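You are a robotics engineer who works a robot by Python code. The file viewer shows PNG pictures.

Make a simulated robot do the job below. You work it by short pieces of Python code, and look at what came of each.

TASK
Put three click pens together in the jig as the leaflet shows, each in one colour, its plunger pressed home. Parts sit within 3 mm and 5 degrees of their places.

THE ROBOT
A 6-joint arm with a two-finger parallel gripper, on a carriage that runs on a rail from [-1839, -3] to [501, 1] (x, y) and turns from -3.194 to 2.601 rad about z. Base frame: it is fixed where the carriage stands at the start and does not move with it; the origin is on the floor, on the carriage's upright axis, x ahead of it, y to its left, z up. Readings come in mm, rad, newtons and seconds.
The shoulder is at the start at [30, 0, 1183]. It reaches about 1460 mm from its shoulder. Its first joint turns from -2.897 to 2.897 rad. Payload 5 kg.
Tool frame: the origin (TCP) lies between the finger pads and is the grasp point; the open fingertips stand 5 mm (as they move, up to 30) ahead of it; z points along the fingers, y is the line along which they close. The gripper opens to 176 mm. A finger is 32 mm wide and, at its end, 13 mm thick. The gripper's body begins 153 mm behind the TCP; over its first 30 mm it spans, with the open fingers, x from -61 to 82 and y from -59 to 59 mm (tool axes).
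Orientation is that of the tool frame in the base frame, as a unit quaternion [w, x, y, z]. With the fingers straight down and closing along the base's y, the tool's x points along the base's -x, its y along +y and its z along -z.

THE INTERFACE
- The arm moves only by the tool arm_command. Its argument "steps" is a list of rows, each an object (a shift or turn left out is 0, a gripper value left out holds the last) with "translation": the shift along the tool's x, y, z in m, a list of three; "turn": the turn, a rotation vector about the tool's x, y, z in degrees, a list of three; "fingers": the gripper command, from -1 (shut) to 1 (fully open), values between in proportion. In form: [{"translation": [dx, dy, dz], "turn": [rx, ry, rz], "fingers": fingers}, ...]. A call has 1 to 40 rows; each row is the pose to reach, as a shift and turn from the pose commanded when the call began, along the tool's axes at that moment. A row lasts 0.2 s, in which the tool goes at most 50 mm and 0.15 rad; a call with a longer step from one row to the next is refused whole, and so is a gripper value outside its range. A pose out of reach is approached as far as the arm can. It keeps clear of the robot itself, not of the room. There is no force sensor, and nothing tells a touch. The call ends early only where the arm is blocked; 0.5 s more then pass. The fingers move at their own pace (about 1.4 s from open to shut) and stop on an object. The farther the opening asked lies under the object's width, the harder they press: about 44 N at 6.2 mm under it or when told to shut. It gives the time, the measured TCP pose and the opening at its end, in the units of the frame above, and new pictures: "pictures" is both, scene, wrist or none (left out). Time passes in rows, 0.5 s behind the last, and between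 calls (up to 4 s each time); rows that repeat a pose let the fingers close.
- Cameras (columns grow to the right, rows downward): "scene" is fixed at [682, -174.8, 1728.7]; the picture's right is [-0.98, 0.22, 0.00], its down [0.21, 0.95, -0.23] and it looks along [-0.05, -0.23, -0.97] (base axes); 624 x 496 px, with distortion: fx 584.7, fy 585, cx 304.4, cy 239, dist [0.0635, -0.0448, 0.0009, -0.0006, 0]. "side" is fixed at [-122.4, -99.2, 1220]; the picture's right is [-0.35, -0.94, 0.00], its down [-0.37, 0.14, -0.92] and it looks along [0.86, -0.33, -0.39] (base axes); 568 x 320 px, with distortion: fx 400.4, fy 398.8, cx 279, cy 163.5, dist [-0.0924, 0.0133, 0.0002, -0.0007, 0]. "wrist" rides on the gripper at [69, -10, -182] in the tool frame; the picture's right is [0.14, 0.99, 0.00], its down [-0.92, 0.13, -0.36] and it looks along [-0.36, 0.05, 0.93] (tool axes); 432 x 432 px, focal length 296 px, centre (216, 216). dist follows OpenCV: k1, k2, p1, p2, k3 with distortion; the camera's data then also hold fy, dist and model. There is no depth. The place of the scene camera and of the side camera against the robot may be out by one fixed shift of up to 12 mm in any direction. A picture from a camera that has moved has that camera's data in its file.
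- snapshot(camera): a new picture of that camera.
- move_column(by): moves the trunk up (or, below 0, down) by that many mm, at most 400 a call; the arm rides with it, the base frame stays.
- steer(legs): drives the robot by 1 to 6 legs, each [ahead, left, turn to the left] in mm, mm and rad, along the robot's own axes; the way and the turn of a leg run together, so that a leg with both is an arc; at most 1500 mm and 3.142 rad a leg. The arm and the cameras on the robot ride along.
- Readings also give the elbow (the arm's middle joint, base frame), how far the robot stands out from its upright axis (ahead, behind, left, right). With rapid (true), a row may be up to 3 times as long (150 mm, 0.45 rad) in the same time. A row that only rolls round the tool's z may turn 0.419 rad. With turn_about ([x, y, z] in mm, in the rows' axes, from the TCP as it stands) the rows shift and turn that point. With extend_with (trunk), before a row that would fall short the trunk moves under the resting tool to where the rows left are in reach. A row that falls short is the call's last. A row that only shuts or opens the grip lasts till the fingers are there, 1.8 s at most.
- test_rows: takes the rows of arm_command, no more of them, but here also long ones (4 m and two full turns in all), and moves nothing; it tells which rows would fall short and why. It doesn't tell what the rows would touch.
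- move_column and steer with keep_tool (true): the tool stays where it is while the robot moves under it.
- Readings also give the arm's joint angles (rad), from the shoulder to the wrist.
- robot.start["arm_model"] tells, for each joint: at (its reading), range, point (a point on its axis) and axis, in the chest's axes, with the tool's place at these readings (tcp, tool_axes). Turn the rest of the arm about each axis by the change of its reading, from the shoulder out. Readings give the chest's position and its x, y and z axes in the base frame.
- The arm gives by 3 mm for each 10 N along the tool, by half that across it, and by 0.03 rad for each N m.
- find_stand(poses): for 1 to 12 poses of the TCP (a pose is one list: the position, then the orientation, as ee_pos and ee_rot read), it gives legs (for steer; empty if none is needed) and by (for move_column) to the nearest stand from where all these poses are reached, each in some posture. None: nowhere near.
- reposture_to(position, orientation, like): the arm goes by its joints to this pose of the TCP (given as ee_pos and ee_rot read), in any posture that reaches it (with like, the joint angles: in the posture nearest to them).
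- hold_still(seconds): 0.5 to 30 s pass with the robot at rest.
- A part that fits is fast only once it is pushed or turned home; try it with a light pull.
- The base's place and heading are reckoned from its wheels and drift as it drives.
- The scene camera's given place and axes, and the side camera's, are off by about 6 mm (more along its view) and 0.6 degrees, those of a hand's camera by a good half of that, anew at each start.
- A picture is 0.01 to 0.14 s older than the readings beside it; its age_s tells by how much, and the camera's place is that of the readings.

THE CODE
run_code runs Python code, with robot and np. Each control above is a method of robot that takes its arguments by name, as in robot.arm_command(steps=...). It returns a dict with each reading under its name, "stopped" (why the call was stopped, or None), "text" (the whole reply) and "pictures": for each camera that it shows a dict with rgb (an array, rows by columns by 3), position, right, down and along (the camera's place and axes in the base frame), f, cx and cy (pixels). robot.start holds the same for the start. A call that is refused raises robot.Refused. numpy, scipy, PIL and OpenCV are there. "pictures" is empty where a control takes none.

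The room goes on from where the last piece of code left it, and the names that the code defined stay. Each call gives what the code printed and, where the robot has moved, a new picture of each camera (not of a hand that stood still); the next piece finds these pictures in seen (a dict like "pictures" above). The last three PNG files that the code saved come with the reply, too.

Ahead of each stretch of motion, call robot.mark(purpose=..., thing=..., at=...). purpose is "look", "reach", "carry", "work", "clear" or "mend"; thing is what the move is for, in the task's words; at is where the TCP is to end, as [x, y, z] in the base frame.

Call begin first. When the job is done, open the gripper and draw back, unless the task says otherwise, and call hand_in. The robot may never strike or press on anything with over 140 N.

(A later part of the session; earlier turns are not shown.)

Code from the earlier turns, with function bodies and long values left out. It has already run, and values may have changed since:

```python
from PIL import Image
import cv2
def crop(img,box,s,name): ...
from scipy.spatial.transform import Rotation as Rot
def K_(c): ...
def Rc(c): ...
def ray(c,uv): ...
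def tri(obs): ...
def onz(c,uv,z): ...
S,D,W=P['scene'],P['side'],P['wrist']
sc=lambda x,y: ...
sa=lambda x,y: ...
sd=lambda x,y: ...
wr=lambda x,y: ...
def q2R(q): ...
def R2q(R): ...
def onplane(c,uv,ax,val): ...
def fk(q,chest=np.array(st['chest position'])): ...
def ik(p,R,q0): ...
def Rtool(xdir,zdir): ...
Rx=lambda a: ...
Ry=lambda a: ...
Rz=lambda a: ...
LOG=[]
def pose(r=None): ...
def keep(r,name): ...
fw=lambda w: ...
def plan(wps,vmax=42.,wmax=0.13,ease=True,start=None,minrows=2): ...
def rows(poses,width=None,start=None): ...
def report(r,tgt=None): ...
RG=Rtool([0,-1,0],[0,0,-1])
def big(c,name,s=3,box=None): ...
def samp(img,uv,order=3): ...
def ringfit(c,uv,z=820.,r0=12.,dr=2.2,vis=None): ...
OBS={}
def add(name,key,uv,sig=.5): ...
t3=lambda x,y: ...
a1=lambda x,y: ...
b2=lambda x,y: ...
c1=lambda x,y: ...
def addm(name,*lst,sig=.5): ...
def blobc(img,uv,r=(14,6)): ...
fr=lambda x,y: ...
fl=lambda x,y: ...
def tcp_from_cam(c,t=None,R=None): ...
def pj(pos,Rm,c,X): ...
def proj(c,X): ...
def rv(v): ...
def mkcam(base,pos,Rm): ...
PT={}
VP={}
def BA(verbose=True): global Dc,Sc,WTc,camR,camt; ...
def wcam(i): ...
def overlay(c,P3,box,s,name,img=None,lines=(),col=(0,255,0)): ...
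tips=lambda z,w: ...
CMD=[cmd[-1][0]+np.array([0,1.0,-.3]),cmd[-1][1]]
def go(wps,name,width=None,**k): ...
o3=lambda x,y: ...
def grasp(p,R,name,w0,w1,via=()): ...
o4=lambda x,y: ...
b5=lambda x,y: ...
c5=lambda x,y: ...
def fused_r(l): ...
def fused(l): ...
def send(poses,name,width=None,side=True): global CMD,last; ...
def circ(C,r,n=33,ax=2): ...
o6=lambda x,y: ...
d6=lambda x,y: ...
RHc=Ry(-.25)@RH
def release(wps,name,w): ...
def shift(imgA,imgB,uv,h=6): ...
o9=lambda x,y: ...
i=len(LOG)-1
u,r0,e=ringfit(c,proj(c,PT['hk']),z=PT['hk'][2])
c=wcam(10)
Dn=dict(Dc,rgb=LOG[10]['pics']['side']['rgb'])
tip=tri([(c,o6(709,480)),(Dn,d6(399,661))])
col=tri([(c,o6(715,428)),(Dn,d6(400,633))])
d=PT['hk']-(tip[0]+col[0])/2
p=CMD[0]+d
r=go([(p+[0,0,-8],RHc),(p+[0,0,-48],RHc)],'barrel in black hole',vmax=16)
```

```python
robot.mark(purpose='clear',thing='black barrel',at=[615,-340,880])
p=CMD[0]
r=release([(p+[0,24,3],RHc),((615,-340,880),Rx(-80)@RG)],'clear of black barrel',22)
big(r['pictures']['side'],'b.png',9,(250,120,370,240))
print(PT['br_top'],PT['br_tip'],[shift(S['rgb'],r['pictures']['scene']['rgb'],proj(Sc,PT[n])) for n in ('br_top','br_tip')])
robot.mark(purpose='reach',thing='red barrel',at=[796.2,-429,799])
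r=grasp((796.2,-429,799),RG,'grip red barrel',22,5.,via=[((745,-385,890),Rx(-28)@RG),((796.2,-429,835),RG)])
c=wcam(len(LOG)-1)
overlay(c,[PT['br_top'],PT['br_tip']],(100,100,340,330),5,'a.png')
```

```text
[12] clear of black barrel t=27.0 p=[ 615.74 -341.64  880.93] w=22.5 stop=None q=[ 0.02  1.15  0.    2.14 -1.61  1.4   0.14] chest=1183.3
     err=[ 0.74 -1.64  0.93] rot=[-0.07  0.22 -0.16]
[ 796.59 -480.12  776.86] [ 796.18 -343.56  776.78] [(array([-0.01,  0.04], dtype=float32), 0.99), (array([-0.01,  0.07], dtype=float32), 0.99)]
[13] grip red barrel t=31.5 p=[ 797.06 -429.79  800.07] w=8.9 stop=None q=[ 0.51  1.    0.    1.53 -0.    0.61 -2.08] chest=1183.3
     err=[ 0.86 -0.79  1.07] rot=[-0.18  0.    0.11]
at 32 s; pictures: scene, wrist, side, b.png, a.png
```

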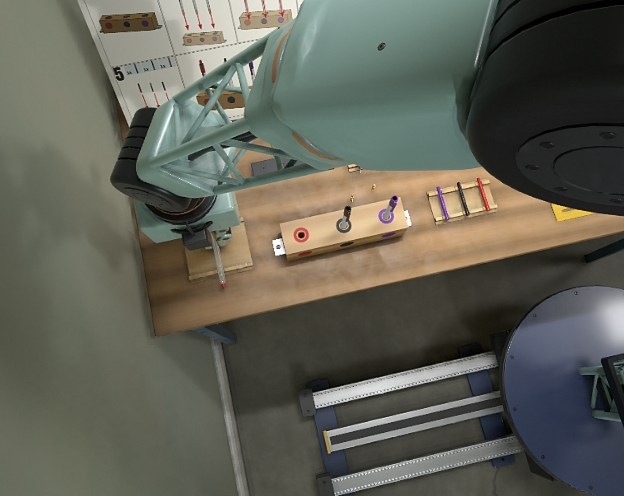

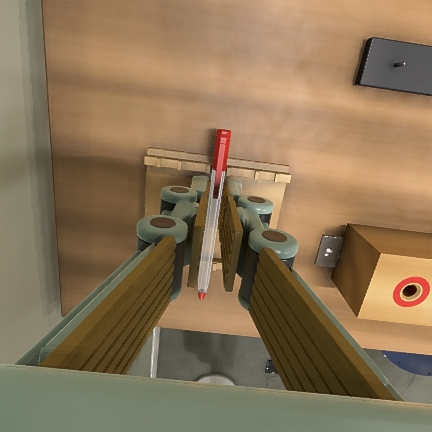

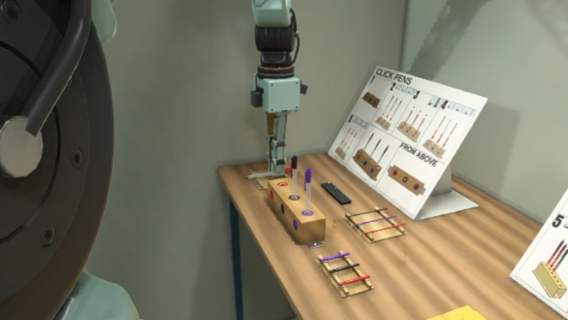

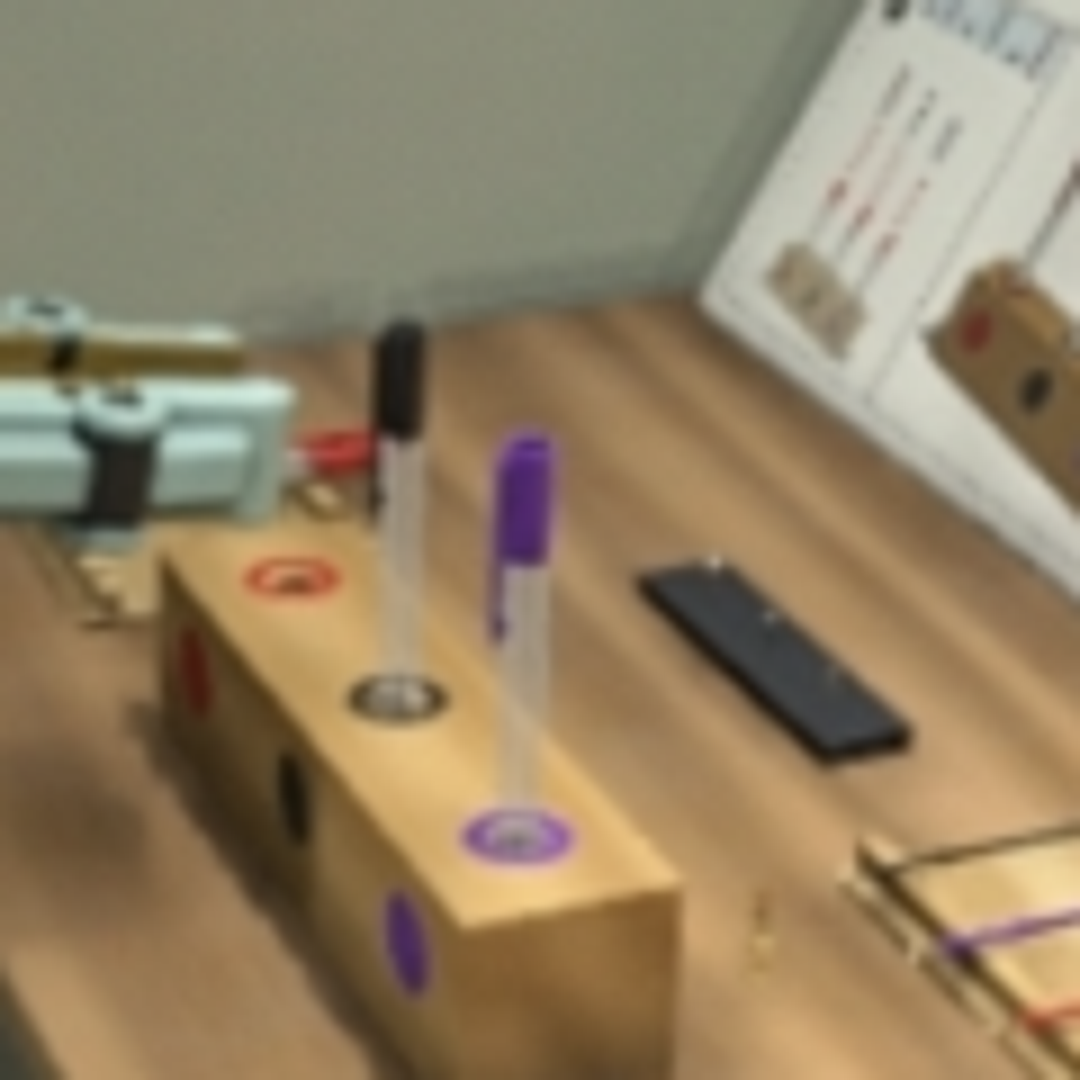

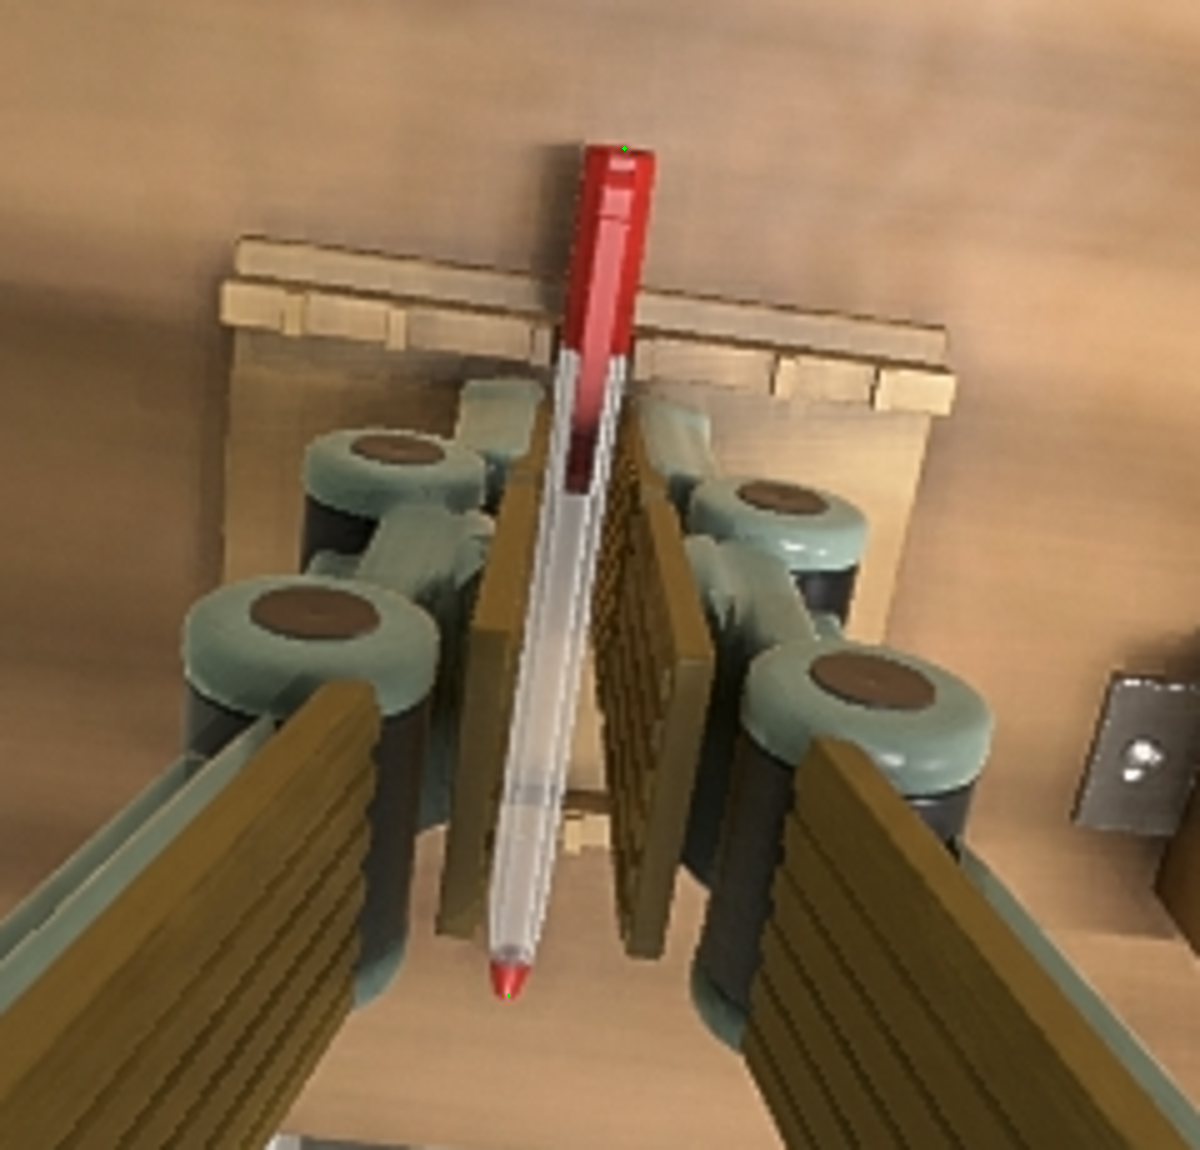

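```python
c=wcam(13);u,r0,e=ringfit(c,proj(c,PT['hr']),z=PT['hr'][2]);add('hr',13,u,.15)
robot.mark(purpose='carry',thing='red barrel',at=[655.5,-371,860])
r=go([((796.2,-429,835),RG),((775,-412,890),Rx(-20)@RG),((685,-375,925),Rx(-76)@RG),((655.5,-371.0,909),RHc)],'barrel over red hole')
big(r['pictures']['side'],'b.png',9,(250,120,370,240))
i=len(LOG)-1;c=wcam(i)
overlay(c,[PT['hr']],(100,230,300,370),7,'a.png',lines=[circ(PT['hr'],12)])
u,r0,e=ringfit(c,proj(c,PT['hr']),z=PT['hr'][2]);add('hr',i,u,.15);print(u,OBS['hk'][10][0],OBS['hp'][6][0])
```

```text
[14] barrel over red hole t=34.9 p=[ 655.95 -370.3   910.14] w=8.9 stop=None q=[ 0.06  1.19  0.    2.03 -1.63  1.58  0.09] chest=1183.3
     err=[0.45 0.7  1.14] rot=[-0.13 -0.19  0.04]
[199.95 309.23] [199.95 309.65] [199.75 309.64]
at 35 s; pictures: scene, wrist, side, b.png, a.png
```

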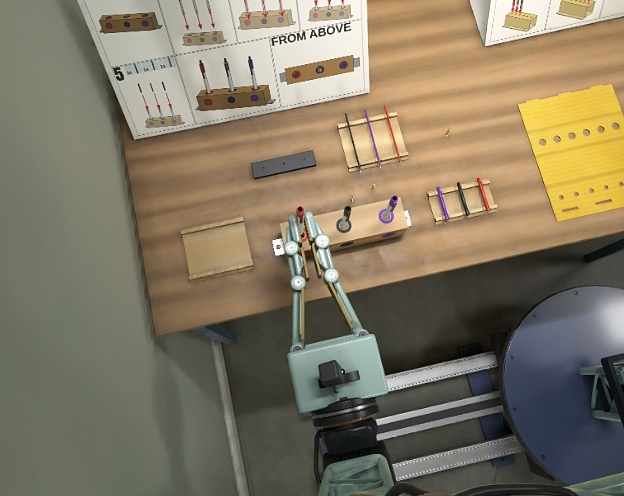

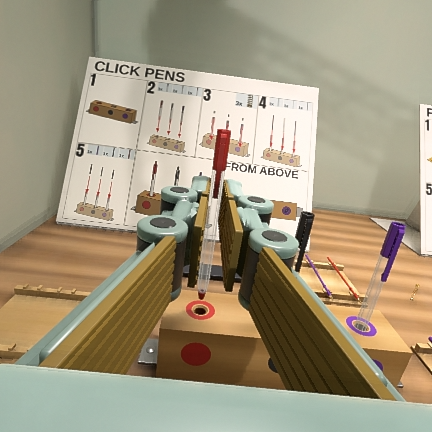

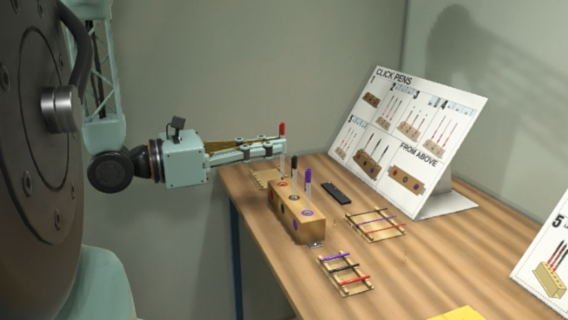

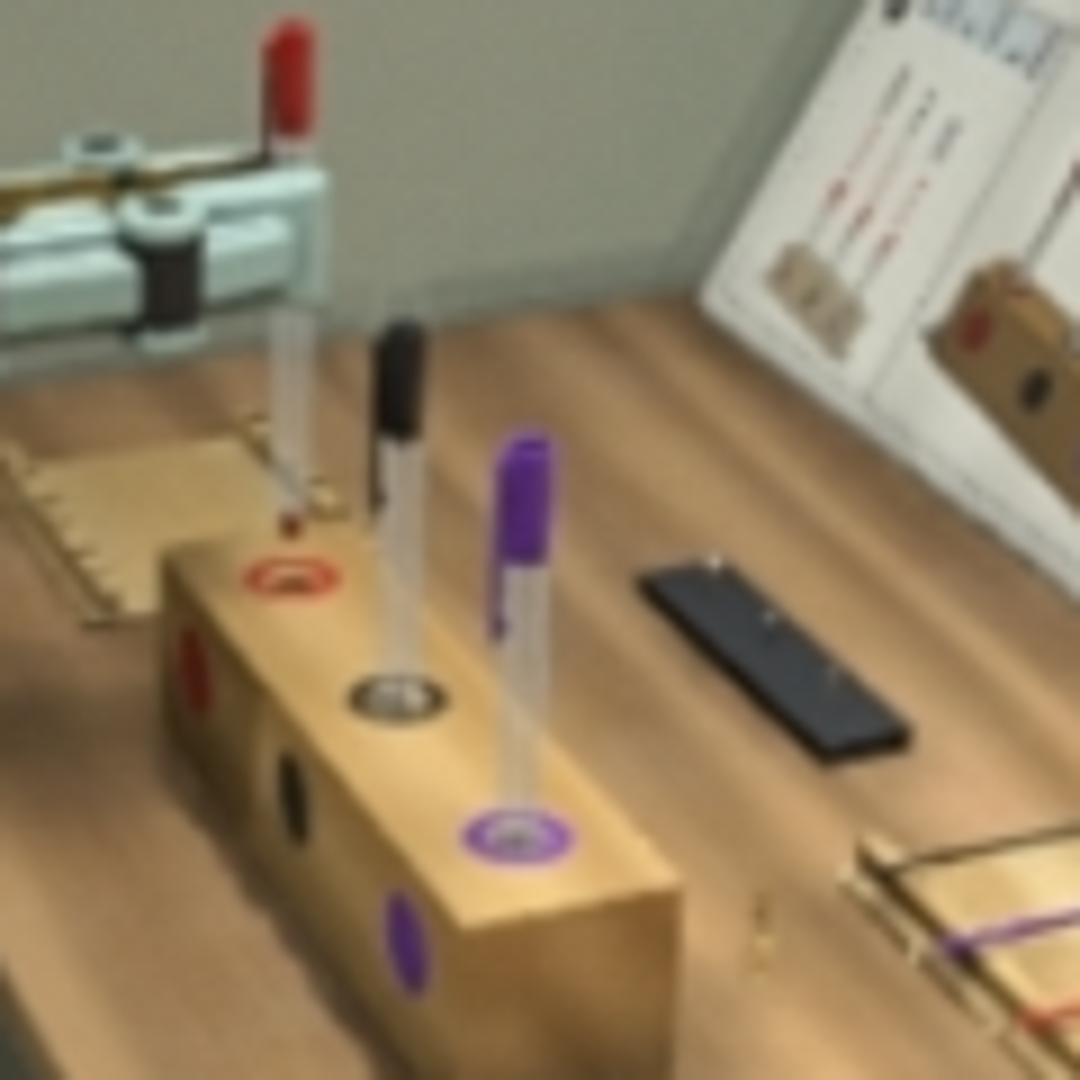

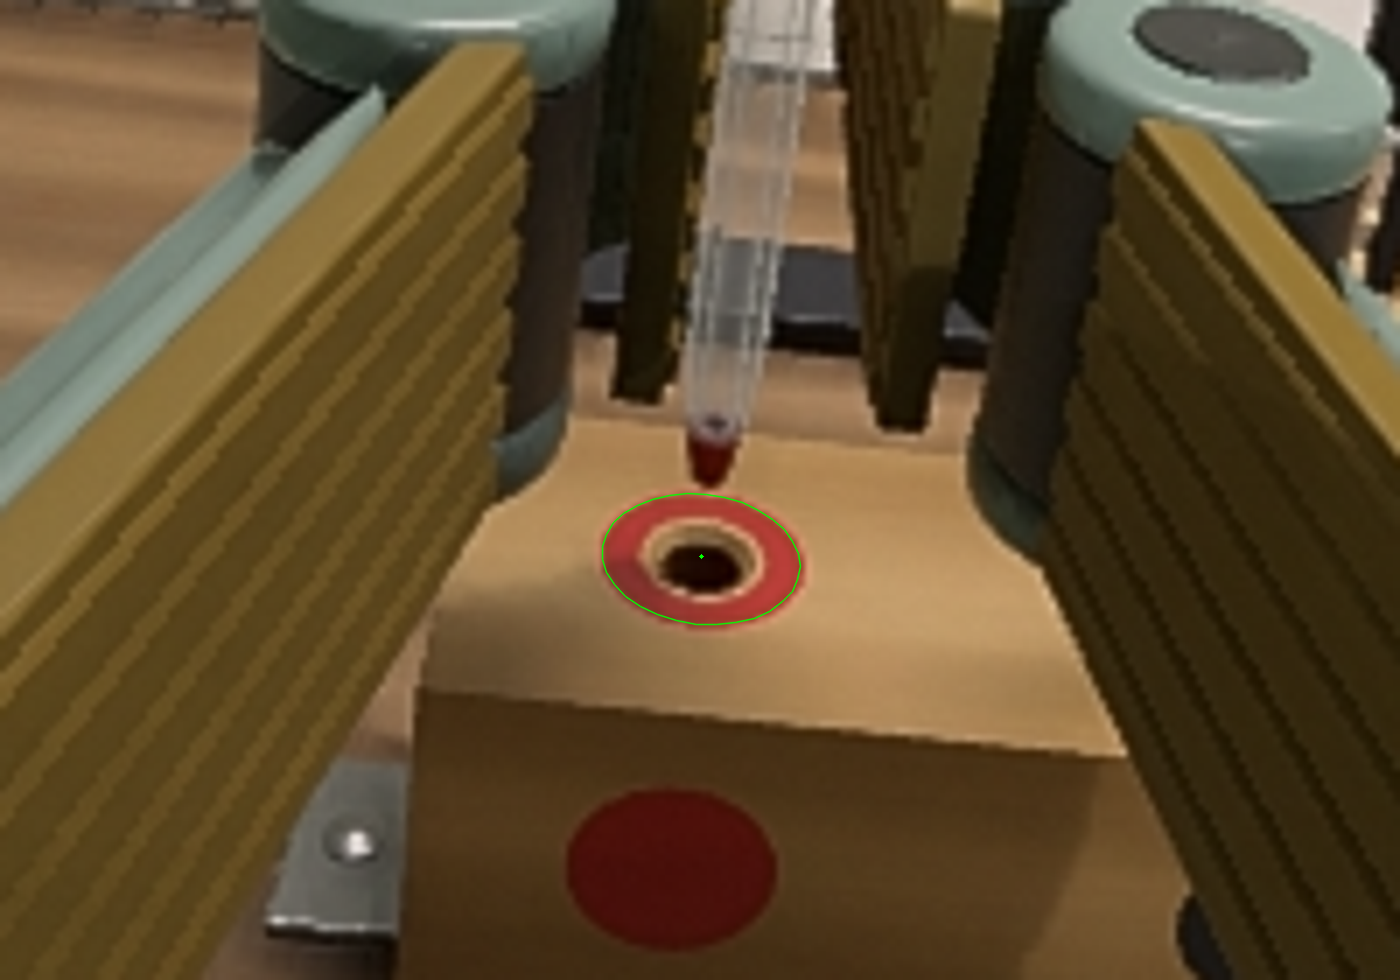

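```python
p=CMD[0]+[-.3,0,0]
r=go([(p+[0,0,-8],RHc),(p+[0,0,-48],RHc)],'barrel in red hole',vmax=16)
big(r['pictures']['wrist'],'a.png',3)
def handpts(w):
    P_=[]
    for s in (-1,1):
        for z in np.arange(-153,29,3.):
            if z>-2: yi,yo,xx=w/2,w/2+14,16
            elif z>-80: yi,yo,xx=w/2,w/2+31,20
            else: k=(-80-z)/73; yi=w/2+8+k*(28-w/2);yo=w/2+31+k*(26-w/2);xx=20
            for y in np.linspace(yi,yo,6):
                for x in np.linspace(-xx,xx,9): P_.append((x,s*y,z))
    for z in np.arange(-260,-152,6.):
        for y in np.linspace(-60,60,21):
            for x in np.linspace(-70,88,27): P_.append((x,y,z))
    return np.array(P_)
BARS={'p':np.array([516.3,-394.1,908.6]),'k':np.array([586.1,-394.1,908.6]),'r':np.array([656.1,-393.9,908.6])}
def clearance(poses,w,extra=None,skip=0,skipend=0,top=None):
    H=handpts(w)
    if extra is not None: H=np.vstack([H,extra])
    seq=[(CMD[0],CMD[1])]+list(poses);out={}
    for j in range(skip,len(seq)-1-skipend):
        for t in (.25,.5,.75,1):
            p=seq[j][0]*(1-t)+seq[j+1][0]*t;R=Rot.from_rotvec(t*Rot.from_matrix(seq[j+1][1]@seq[j][1].T).as_rotvec()).as_matrix()@seq[j][1]
            X=p+H@R.T;d={}
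            for k,b in BARS.items():
                zt=b[2]+(top or {}).get(k,0)
                d[k]=np.hypot(np.maximum(np.hypot(X[:,0]-b[0],X[:,1]-b[1])-5.5,0),np.maximum(X[:,2]-zt,0)).min()
            d['jig']=np.linalg.norm(np.maximum(np.maximum([486,-420,700]-X,X-[687,-368,813]),0),axis=1).min()
            d['table']=np.linalg.norm(np.maximum(np.maximum([-900,-1100,700]-X,X-[920,-293,761]),0),axis=1).min()
            n=np.array([0,.893,.45]);m=X[:,2]<1050
            if m.any(): d['leaflet']=((X[m]-[0,-633,762])@n).min()
            for k,v in d.items():
                if k not in out or v<out[k][0]: out[k]=(round(float(v),1),j)
    return out
p=CMD[0]
wp1=[(p+[0,24,3],RHc),((650,-340,915),Rx(-74)@RG),((630,-372,962),Rx(-45)@RG)]
wp2=[((590,-425,965),Rx(-12)@RG),((560,-446,925),RG),((557,-446,850),RG)]
pl=plan(wp1+wp2,start=CMD);print(len(pl),clearance(pl,22,skip=2),robot.test_rows(steps=rows(pl,start=CMD))['text'])
```

```text
[15] barrel in red hole t=36.4 p=[ 656.66 -371.99  861.03] w=8.9 stop=None q=[ 0.06  1.27  0.    1.98 -1.63  1.58  0.12] chest=1183.3
     err=[ 1.46 -0.99  0.03] rot=[-0.08 -0.11 -0.03]
17 {'p': (26.2, 14), 'k': (23.9, 9), 'r': (19.4, 2), 'jig': (14.1, 16), 'table': (62.0, 16), 'leaflet': (180.2, 16)} every row is in reach
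at 36 s; pictures: scene, wrist, side, a.png
```

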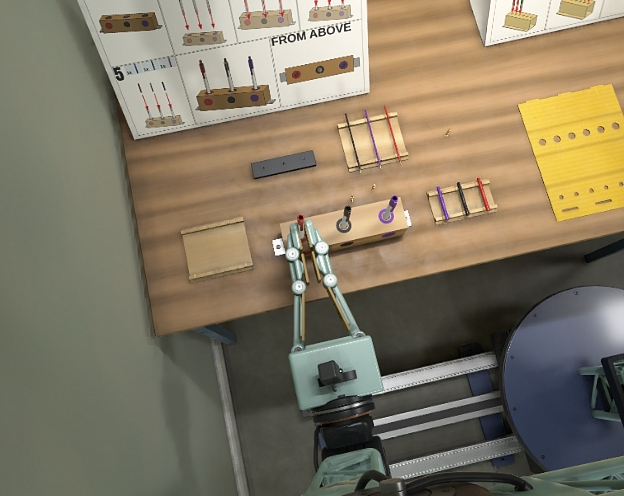

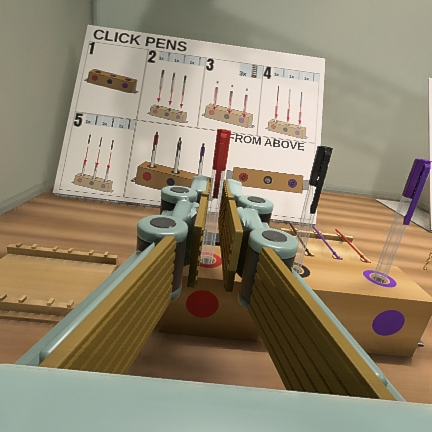

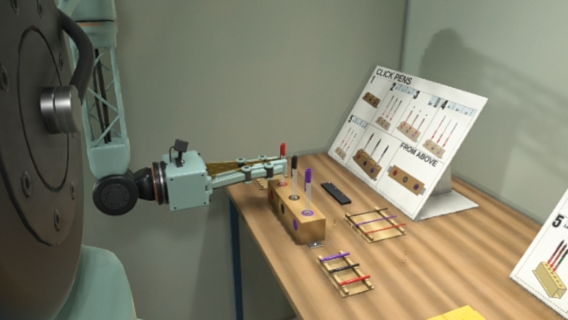

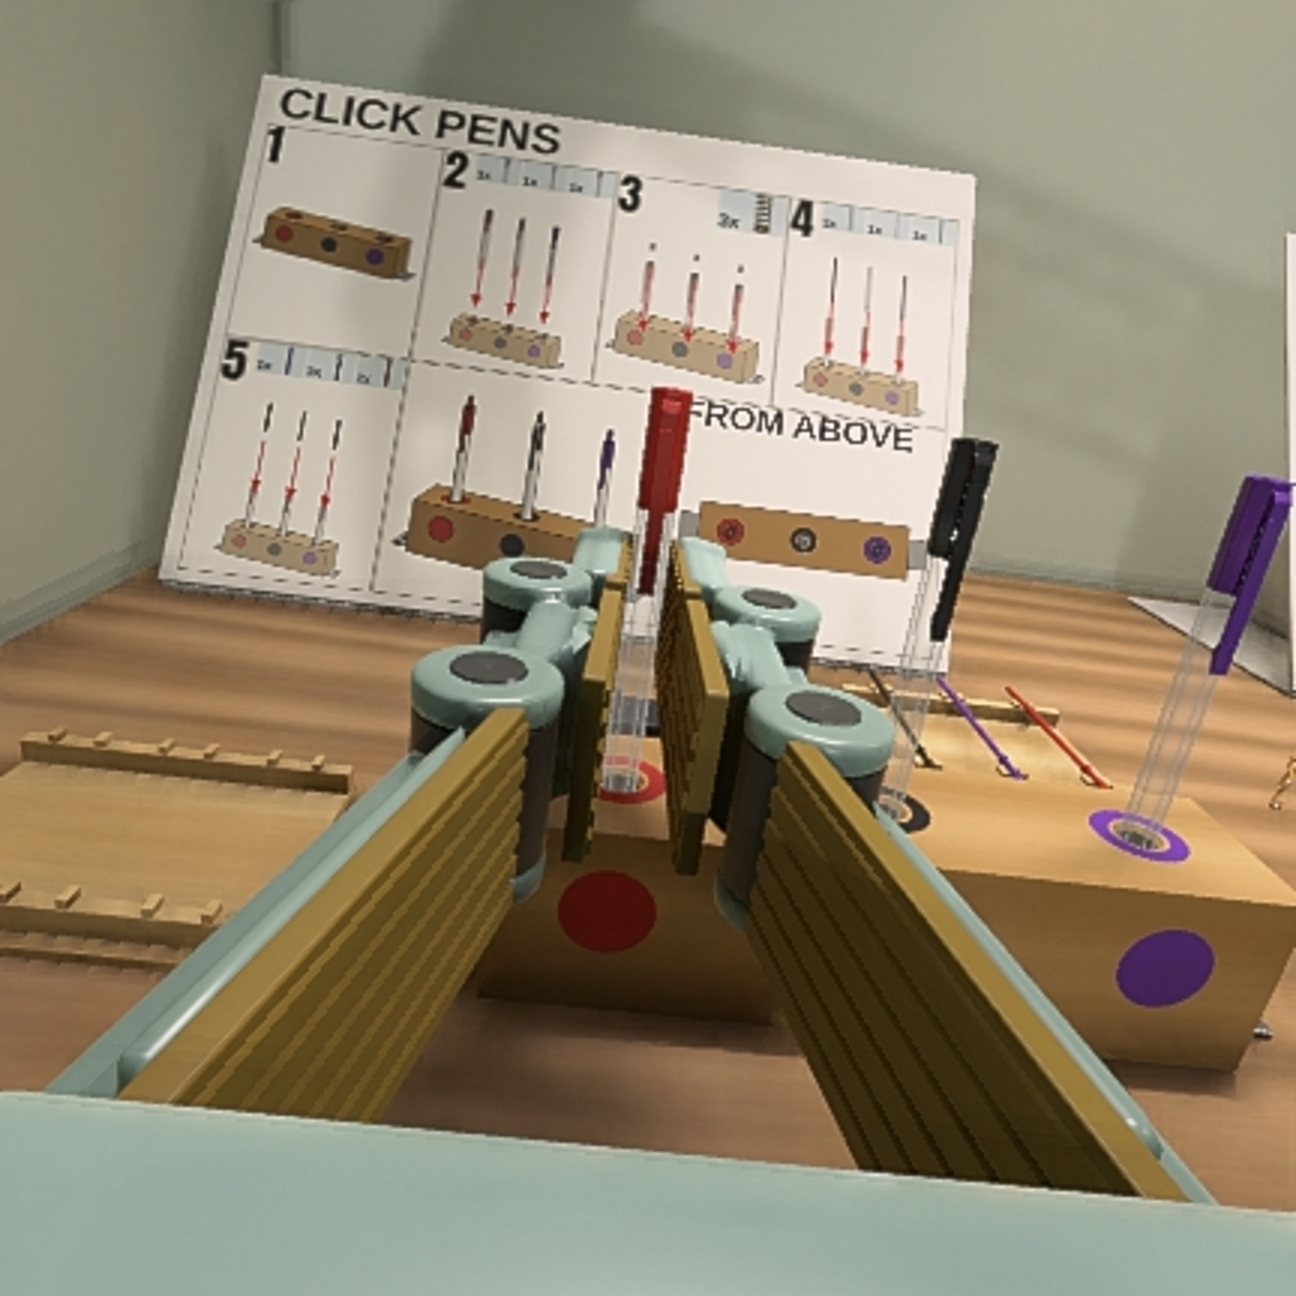

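```python
robot.mark(purpose='clear',thing='red barrel',at=[650,-340,915])
r=release(wp1[:2],'clear of red barrel',22)
robot.mark(purpose='reach',thing='spring',at=[557,-446,803])
pl=plan(wp1[2:]+wp2[:2]+[((557,-446,840),RG)],start=CMD);print(clearance(pl,22))
r=send(pl,'above spring 1',[22]*(len(pl)-6)+[16]*6)
i=len(LOG)-1;c=wcam(i)
overlay(c,[PT['s1_top'],PT['s1_bot'],PT['s2_top'],PT['s2_bot']],(170,140,300,240),10,'a.png')
big(r['pictures']['wrist'],'b.png',3)
big(LOG[i-1]['pics']['scene'],'c.png',10,(285,175,415,250))
```

```text
[16] clear of red barrel t=38.3 p=[ 650.99 -341.29  914.46] w=22.6 stop=None q=[ 0.03  1.03  0.    2.13 -1.61  1.29  0.02] chest=1183.2
     err=[ 0.99 -1.29 -0.54] rot=[-0.11 -0.14  0.28]
{'p': (26.4, 11), 'k': (23.9, 6), 'r': (20.2, 1), 'jig': (10.0, 13), 'table': (52.0, 13), 'leaflet': (175.7, 13)}
[17] above spring 1 t=41.9 p=[ 556.49 -447.22  839.54] w=15.9 stop=None q=[ 0.7   0.8   0.    2.01  0.    0.33 -2.28] chest=1183.3
     err=[-0.51 -1.22 -0.46] rot=[0.08 0.12 0.03]
at 42 s; pictures: scene, wrist, side, a.png, b.png, c.png
```

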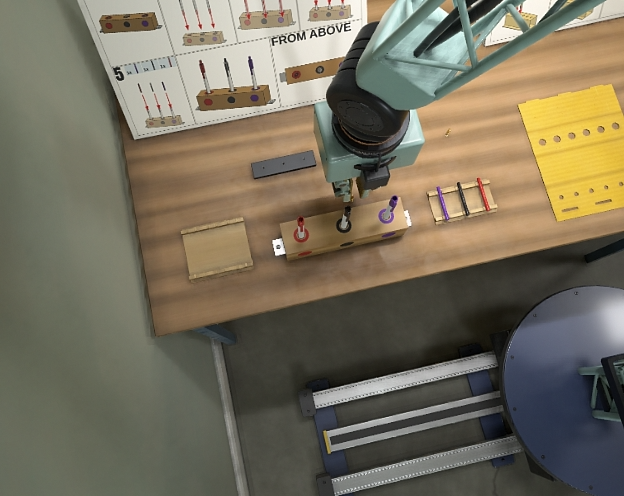

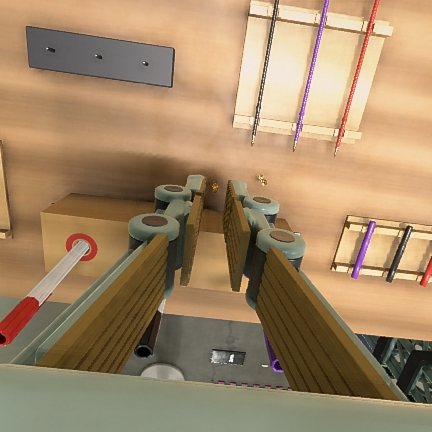

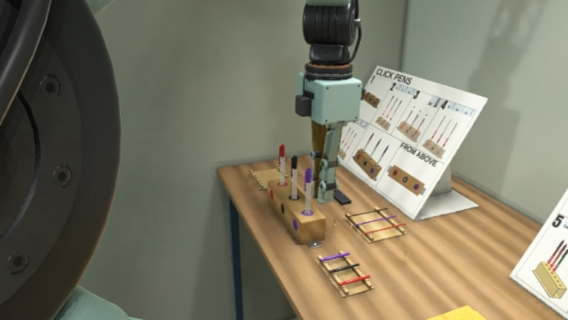

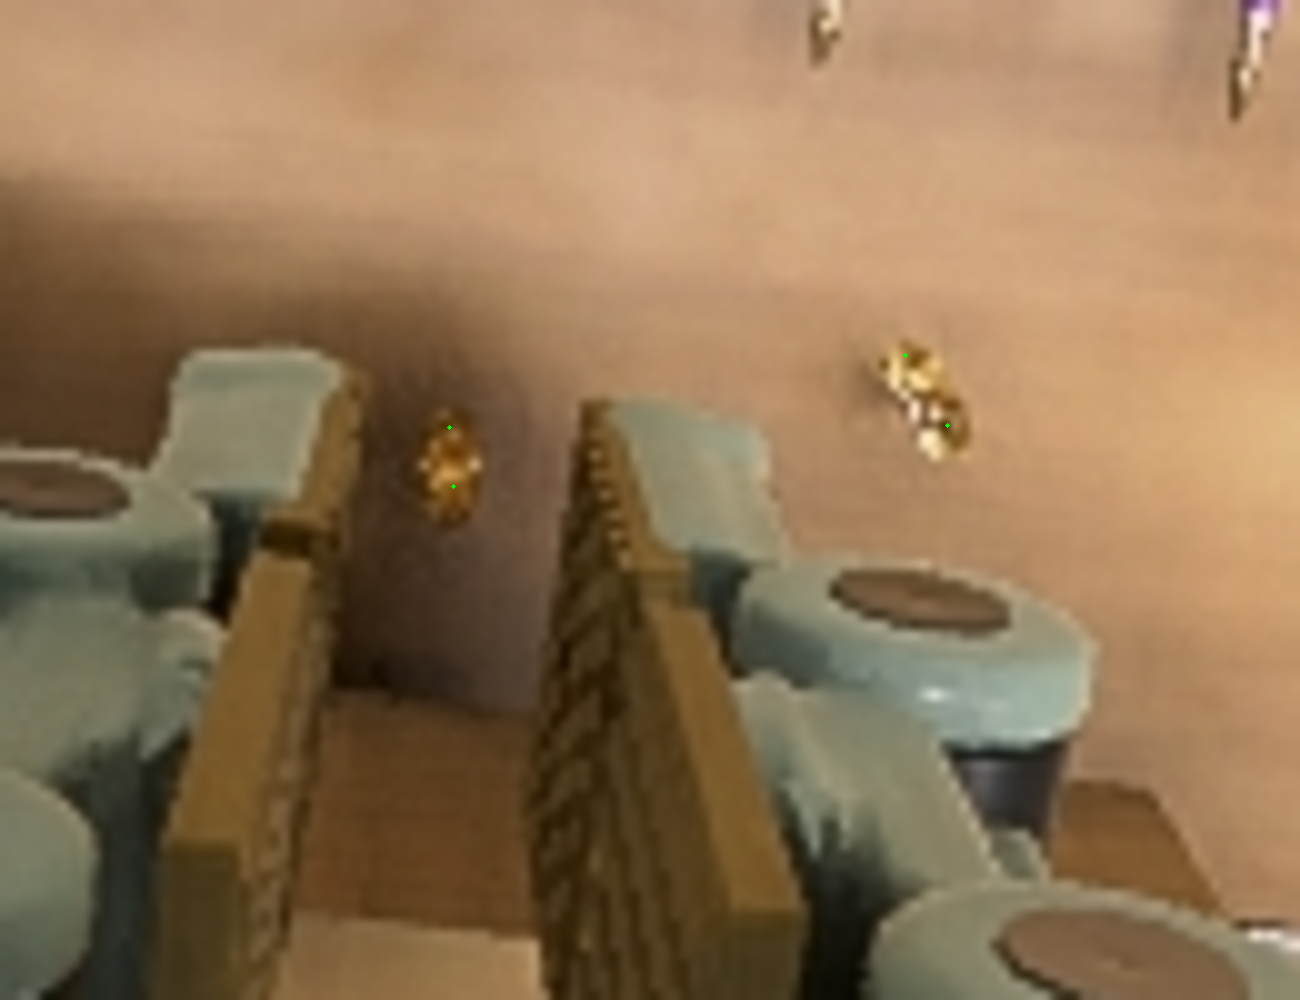

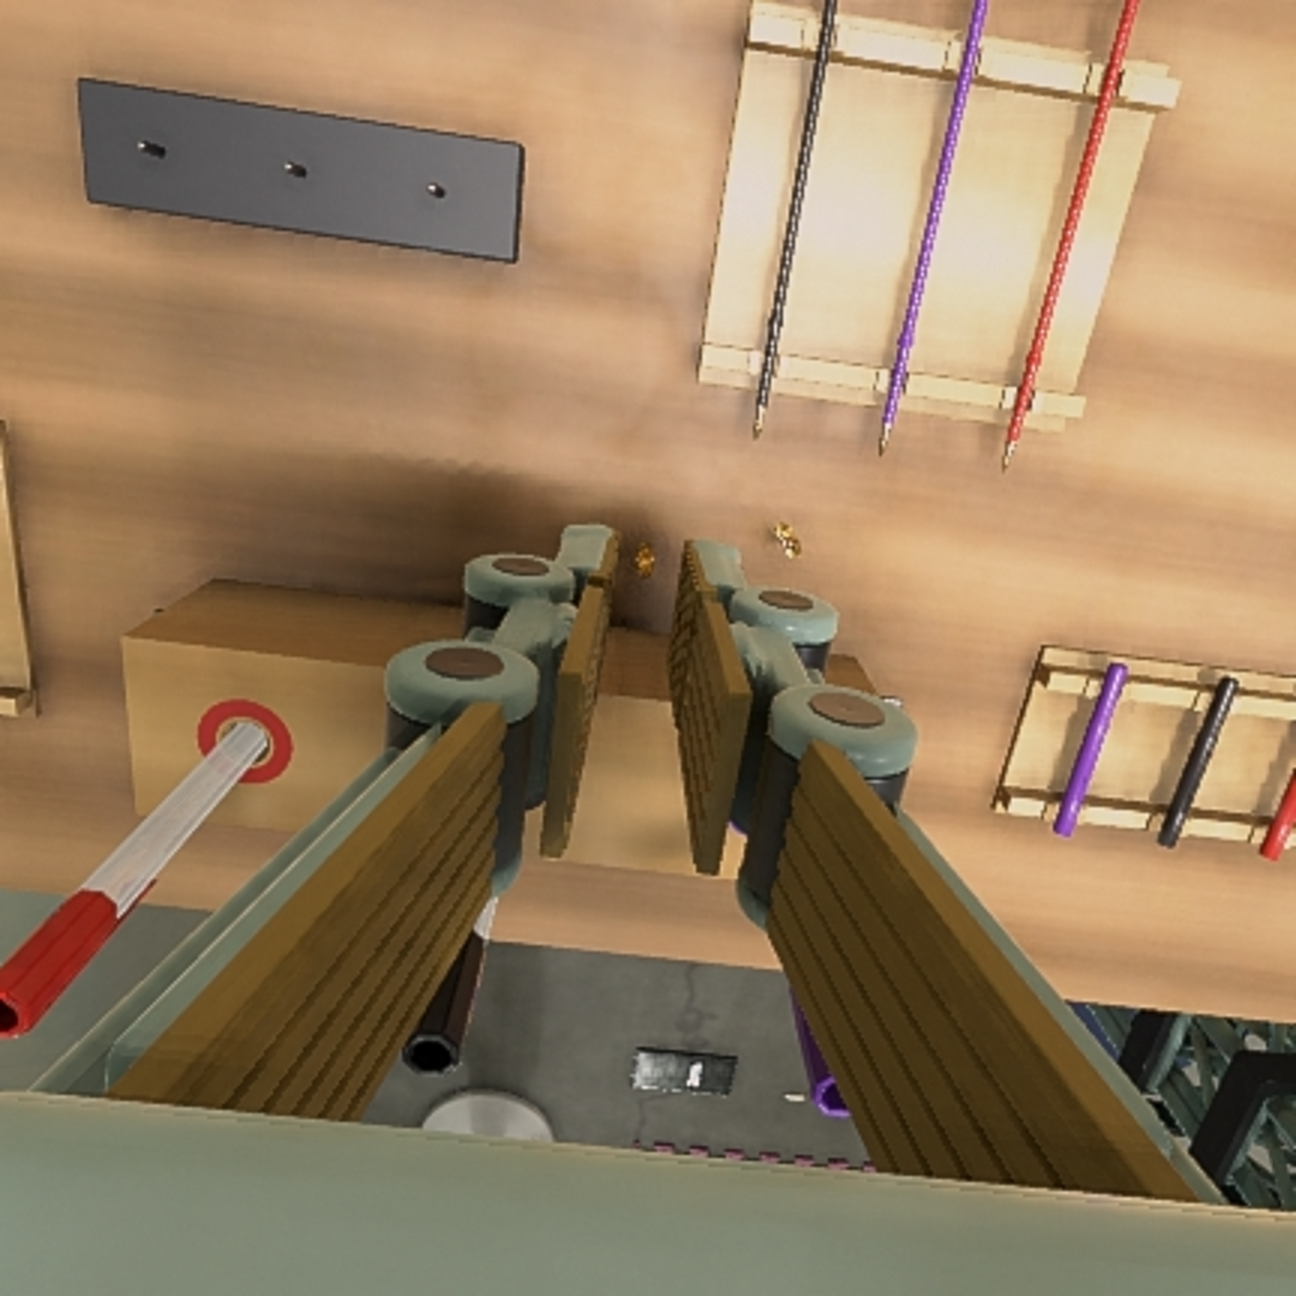

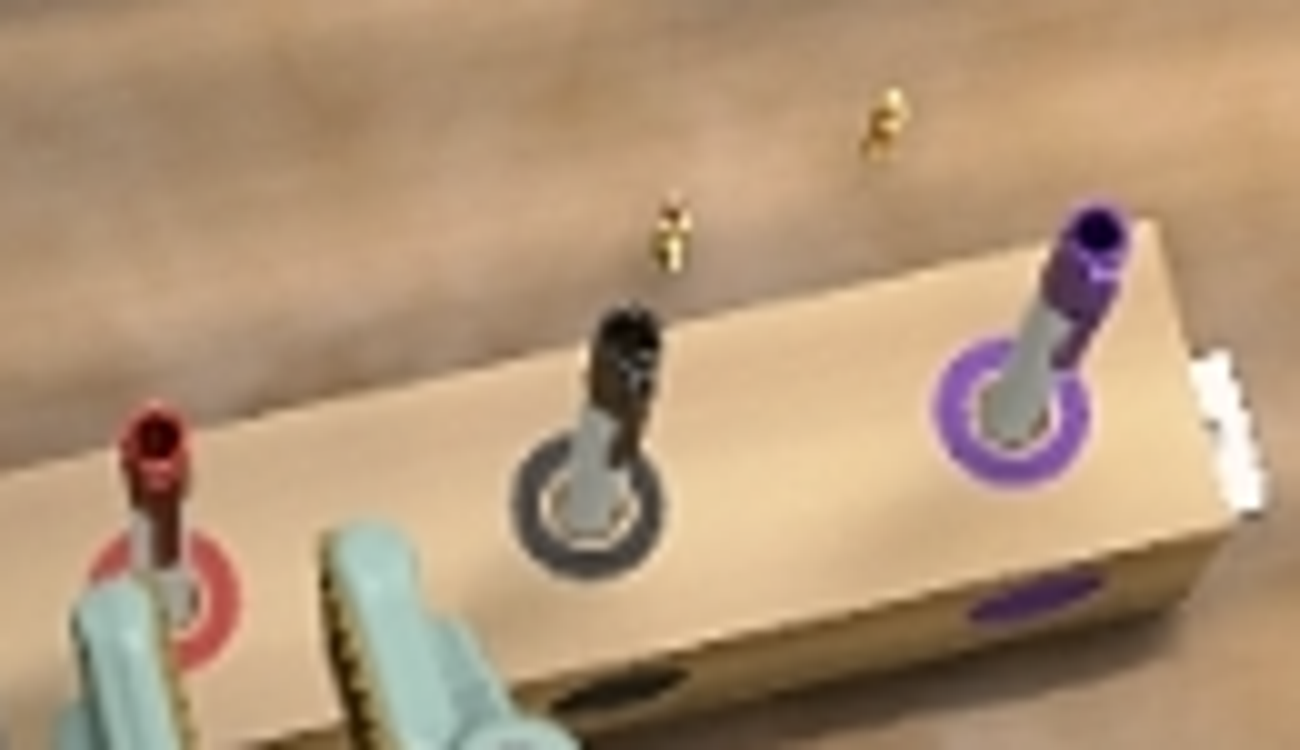

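```python
W17=LOG[17]['pics']['wrist']
crop(W17['rgb'],(225,0,405,170),7,'a.png');crop(W17['rgb'],(322,205,432,295),11,'b.png')
im=[np.array(Image.fromarray(W17['rgb']).crop(b).resize((600,600),Image.BICUBIC)) for b in [(0,318,40,358),(124,330,164,370),(256,343,296,383)]]
Image.fromarray(np.hstack(im)).save('c.png')
```

```text
at 42 s; pictures: a.png, b.png, c.png
```

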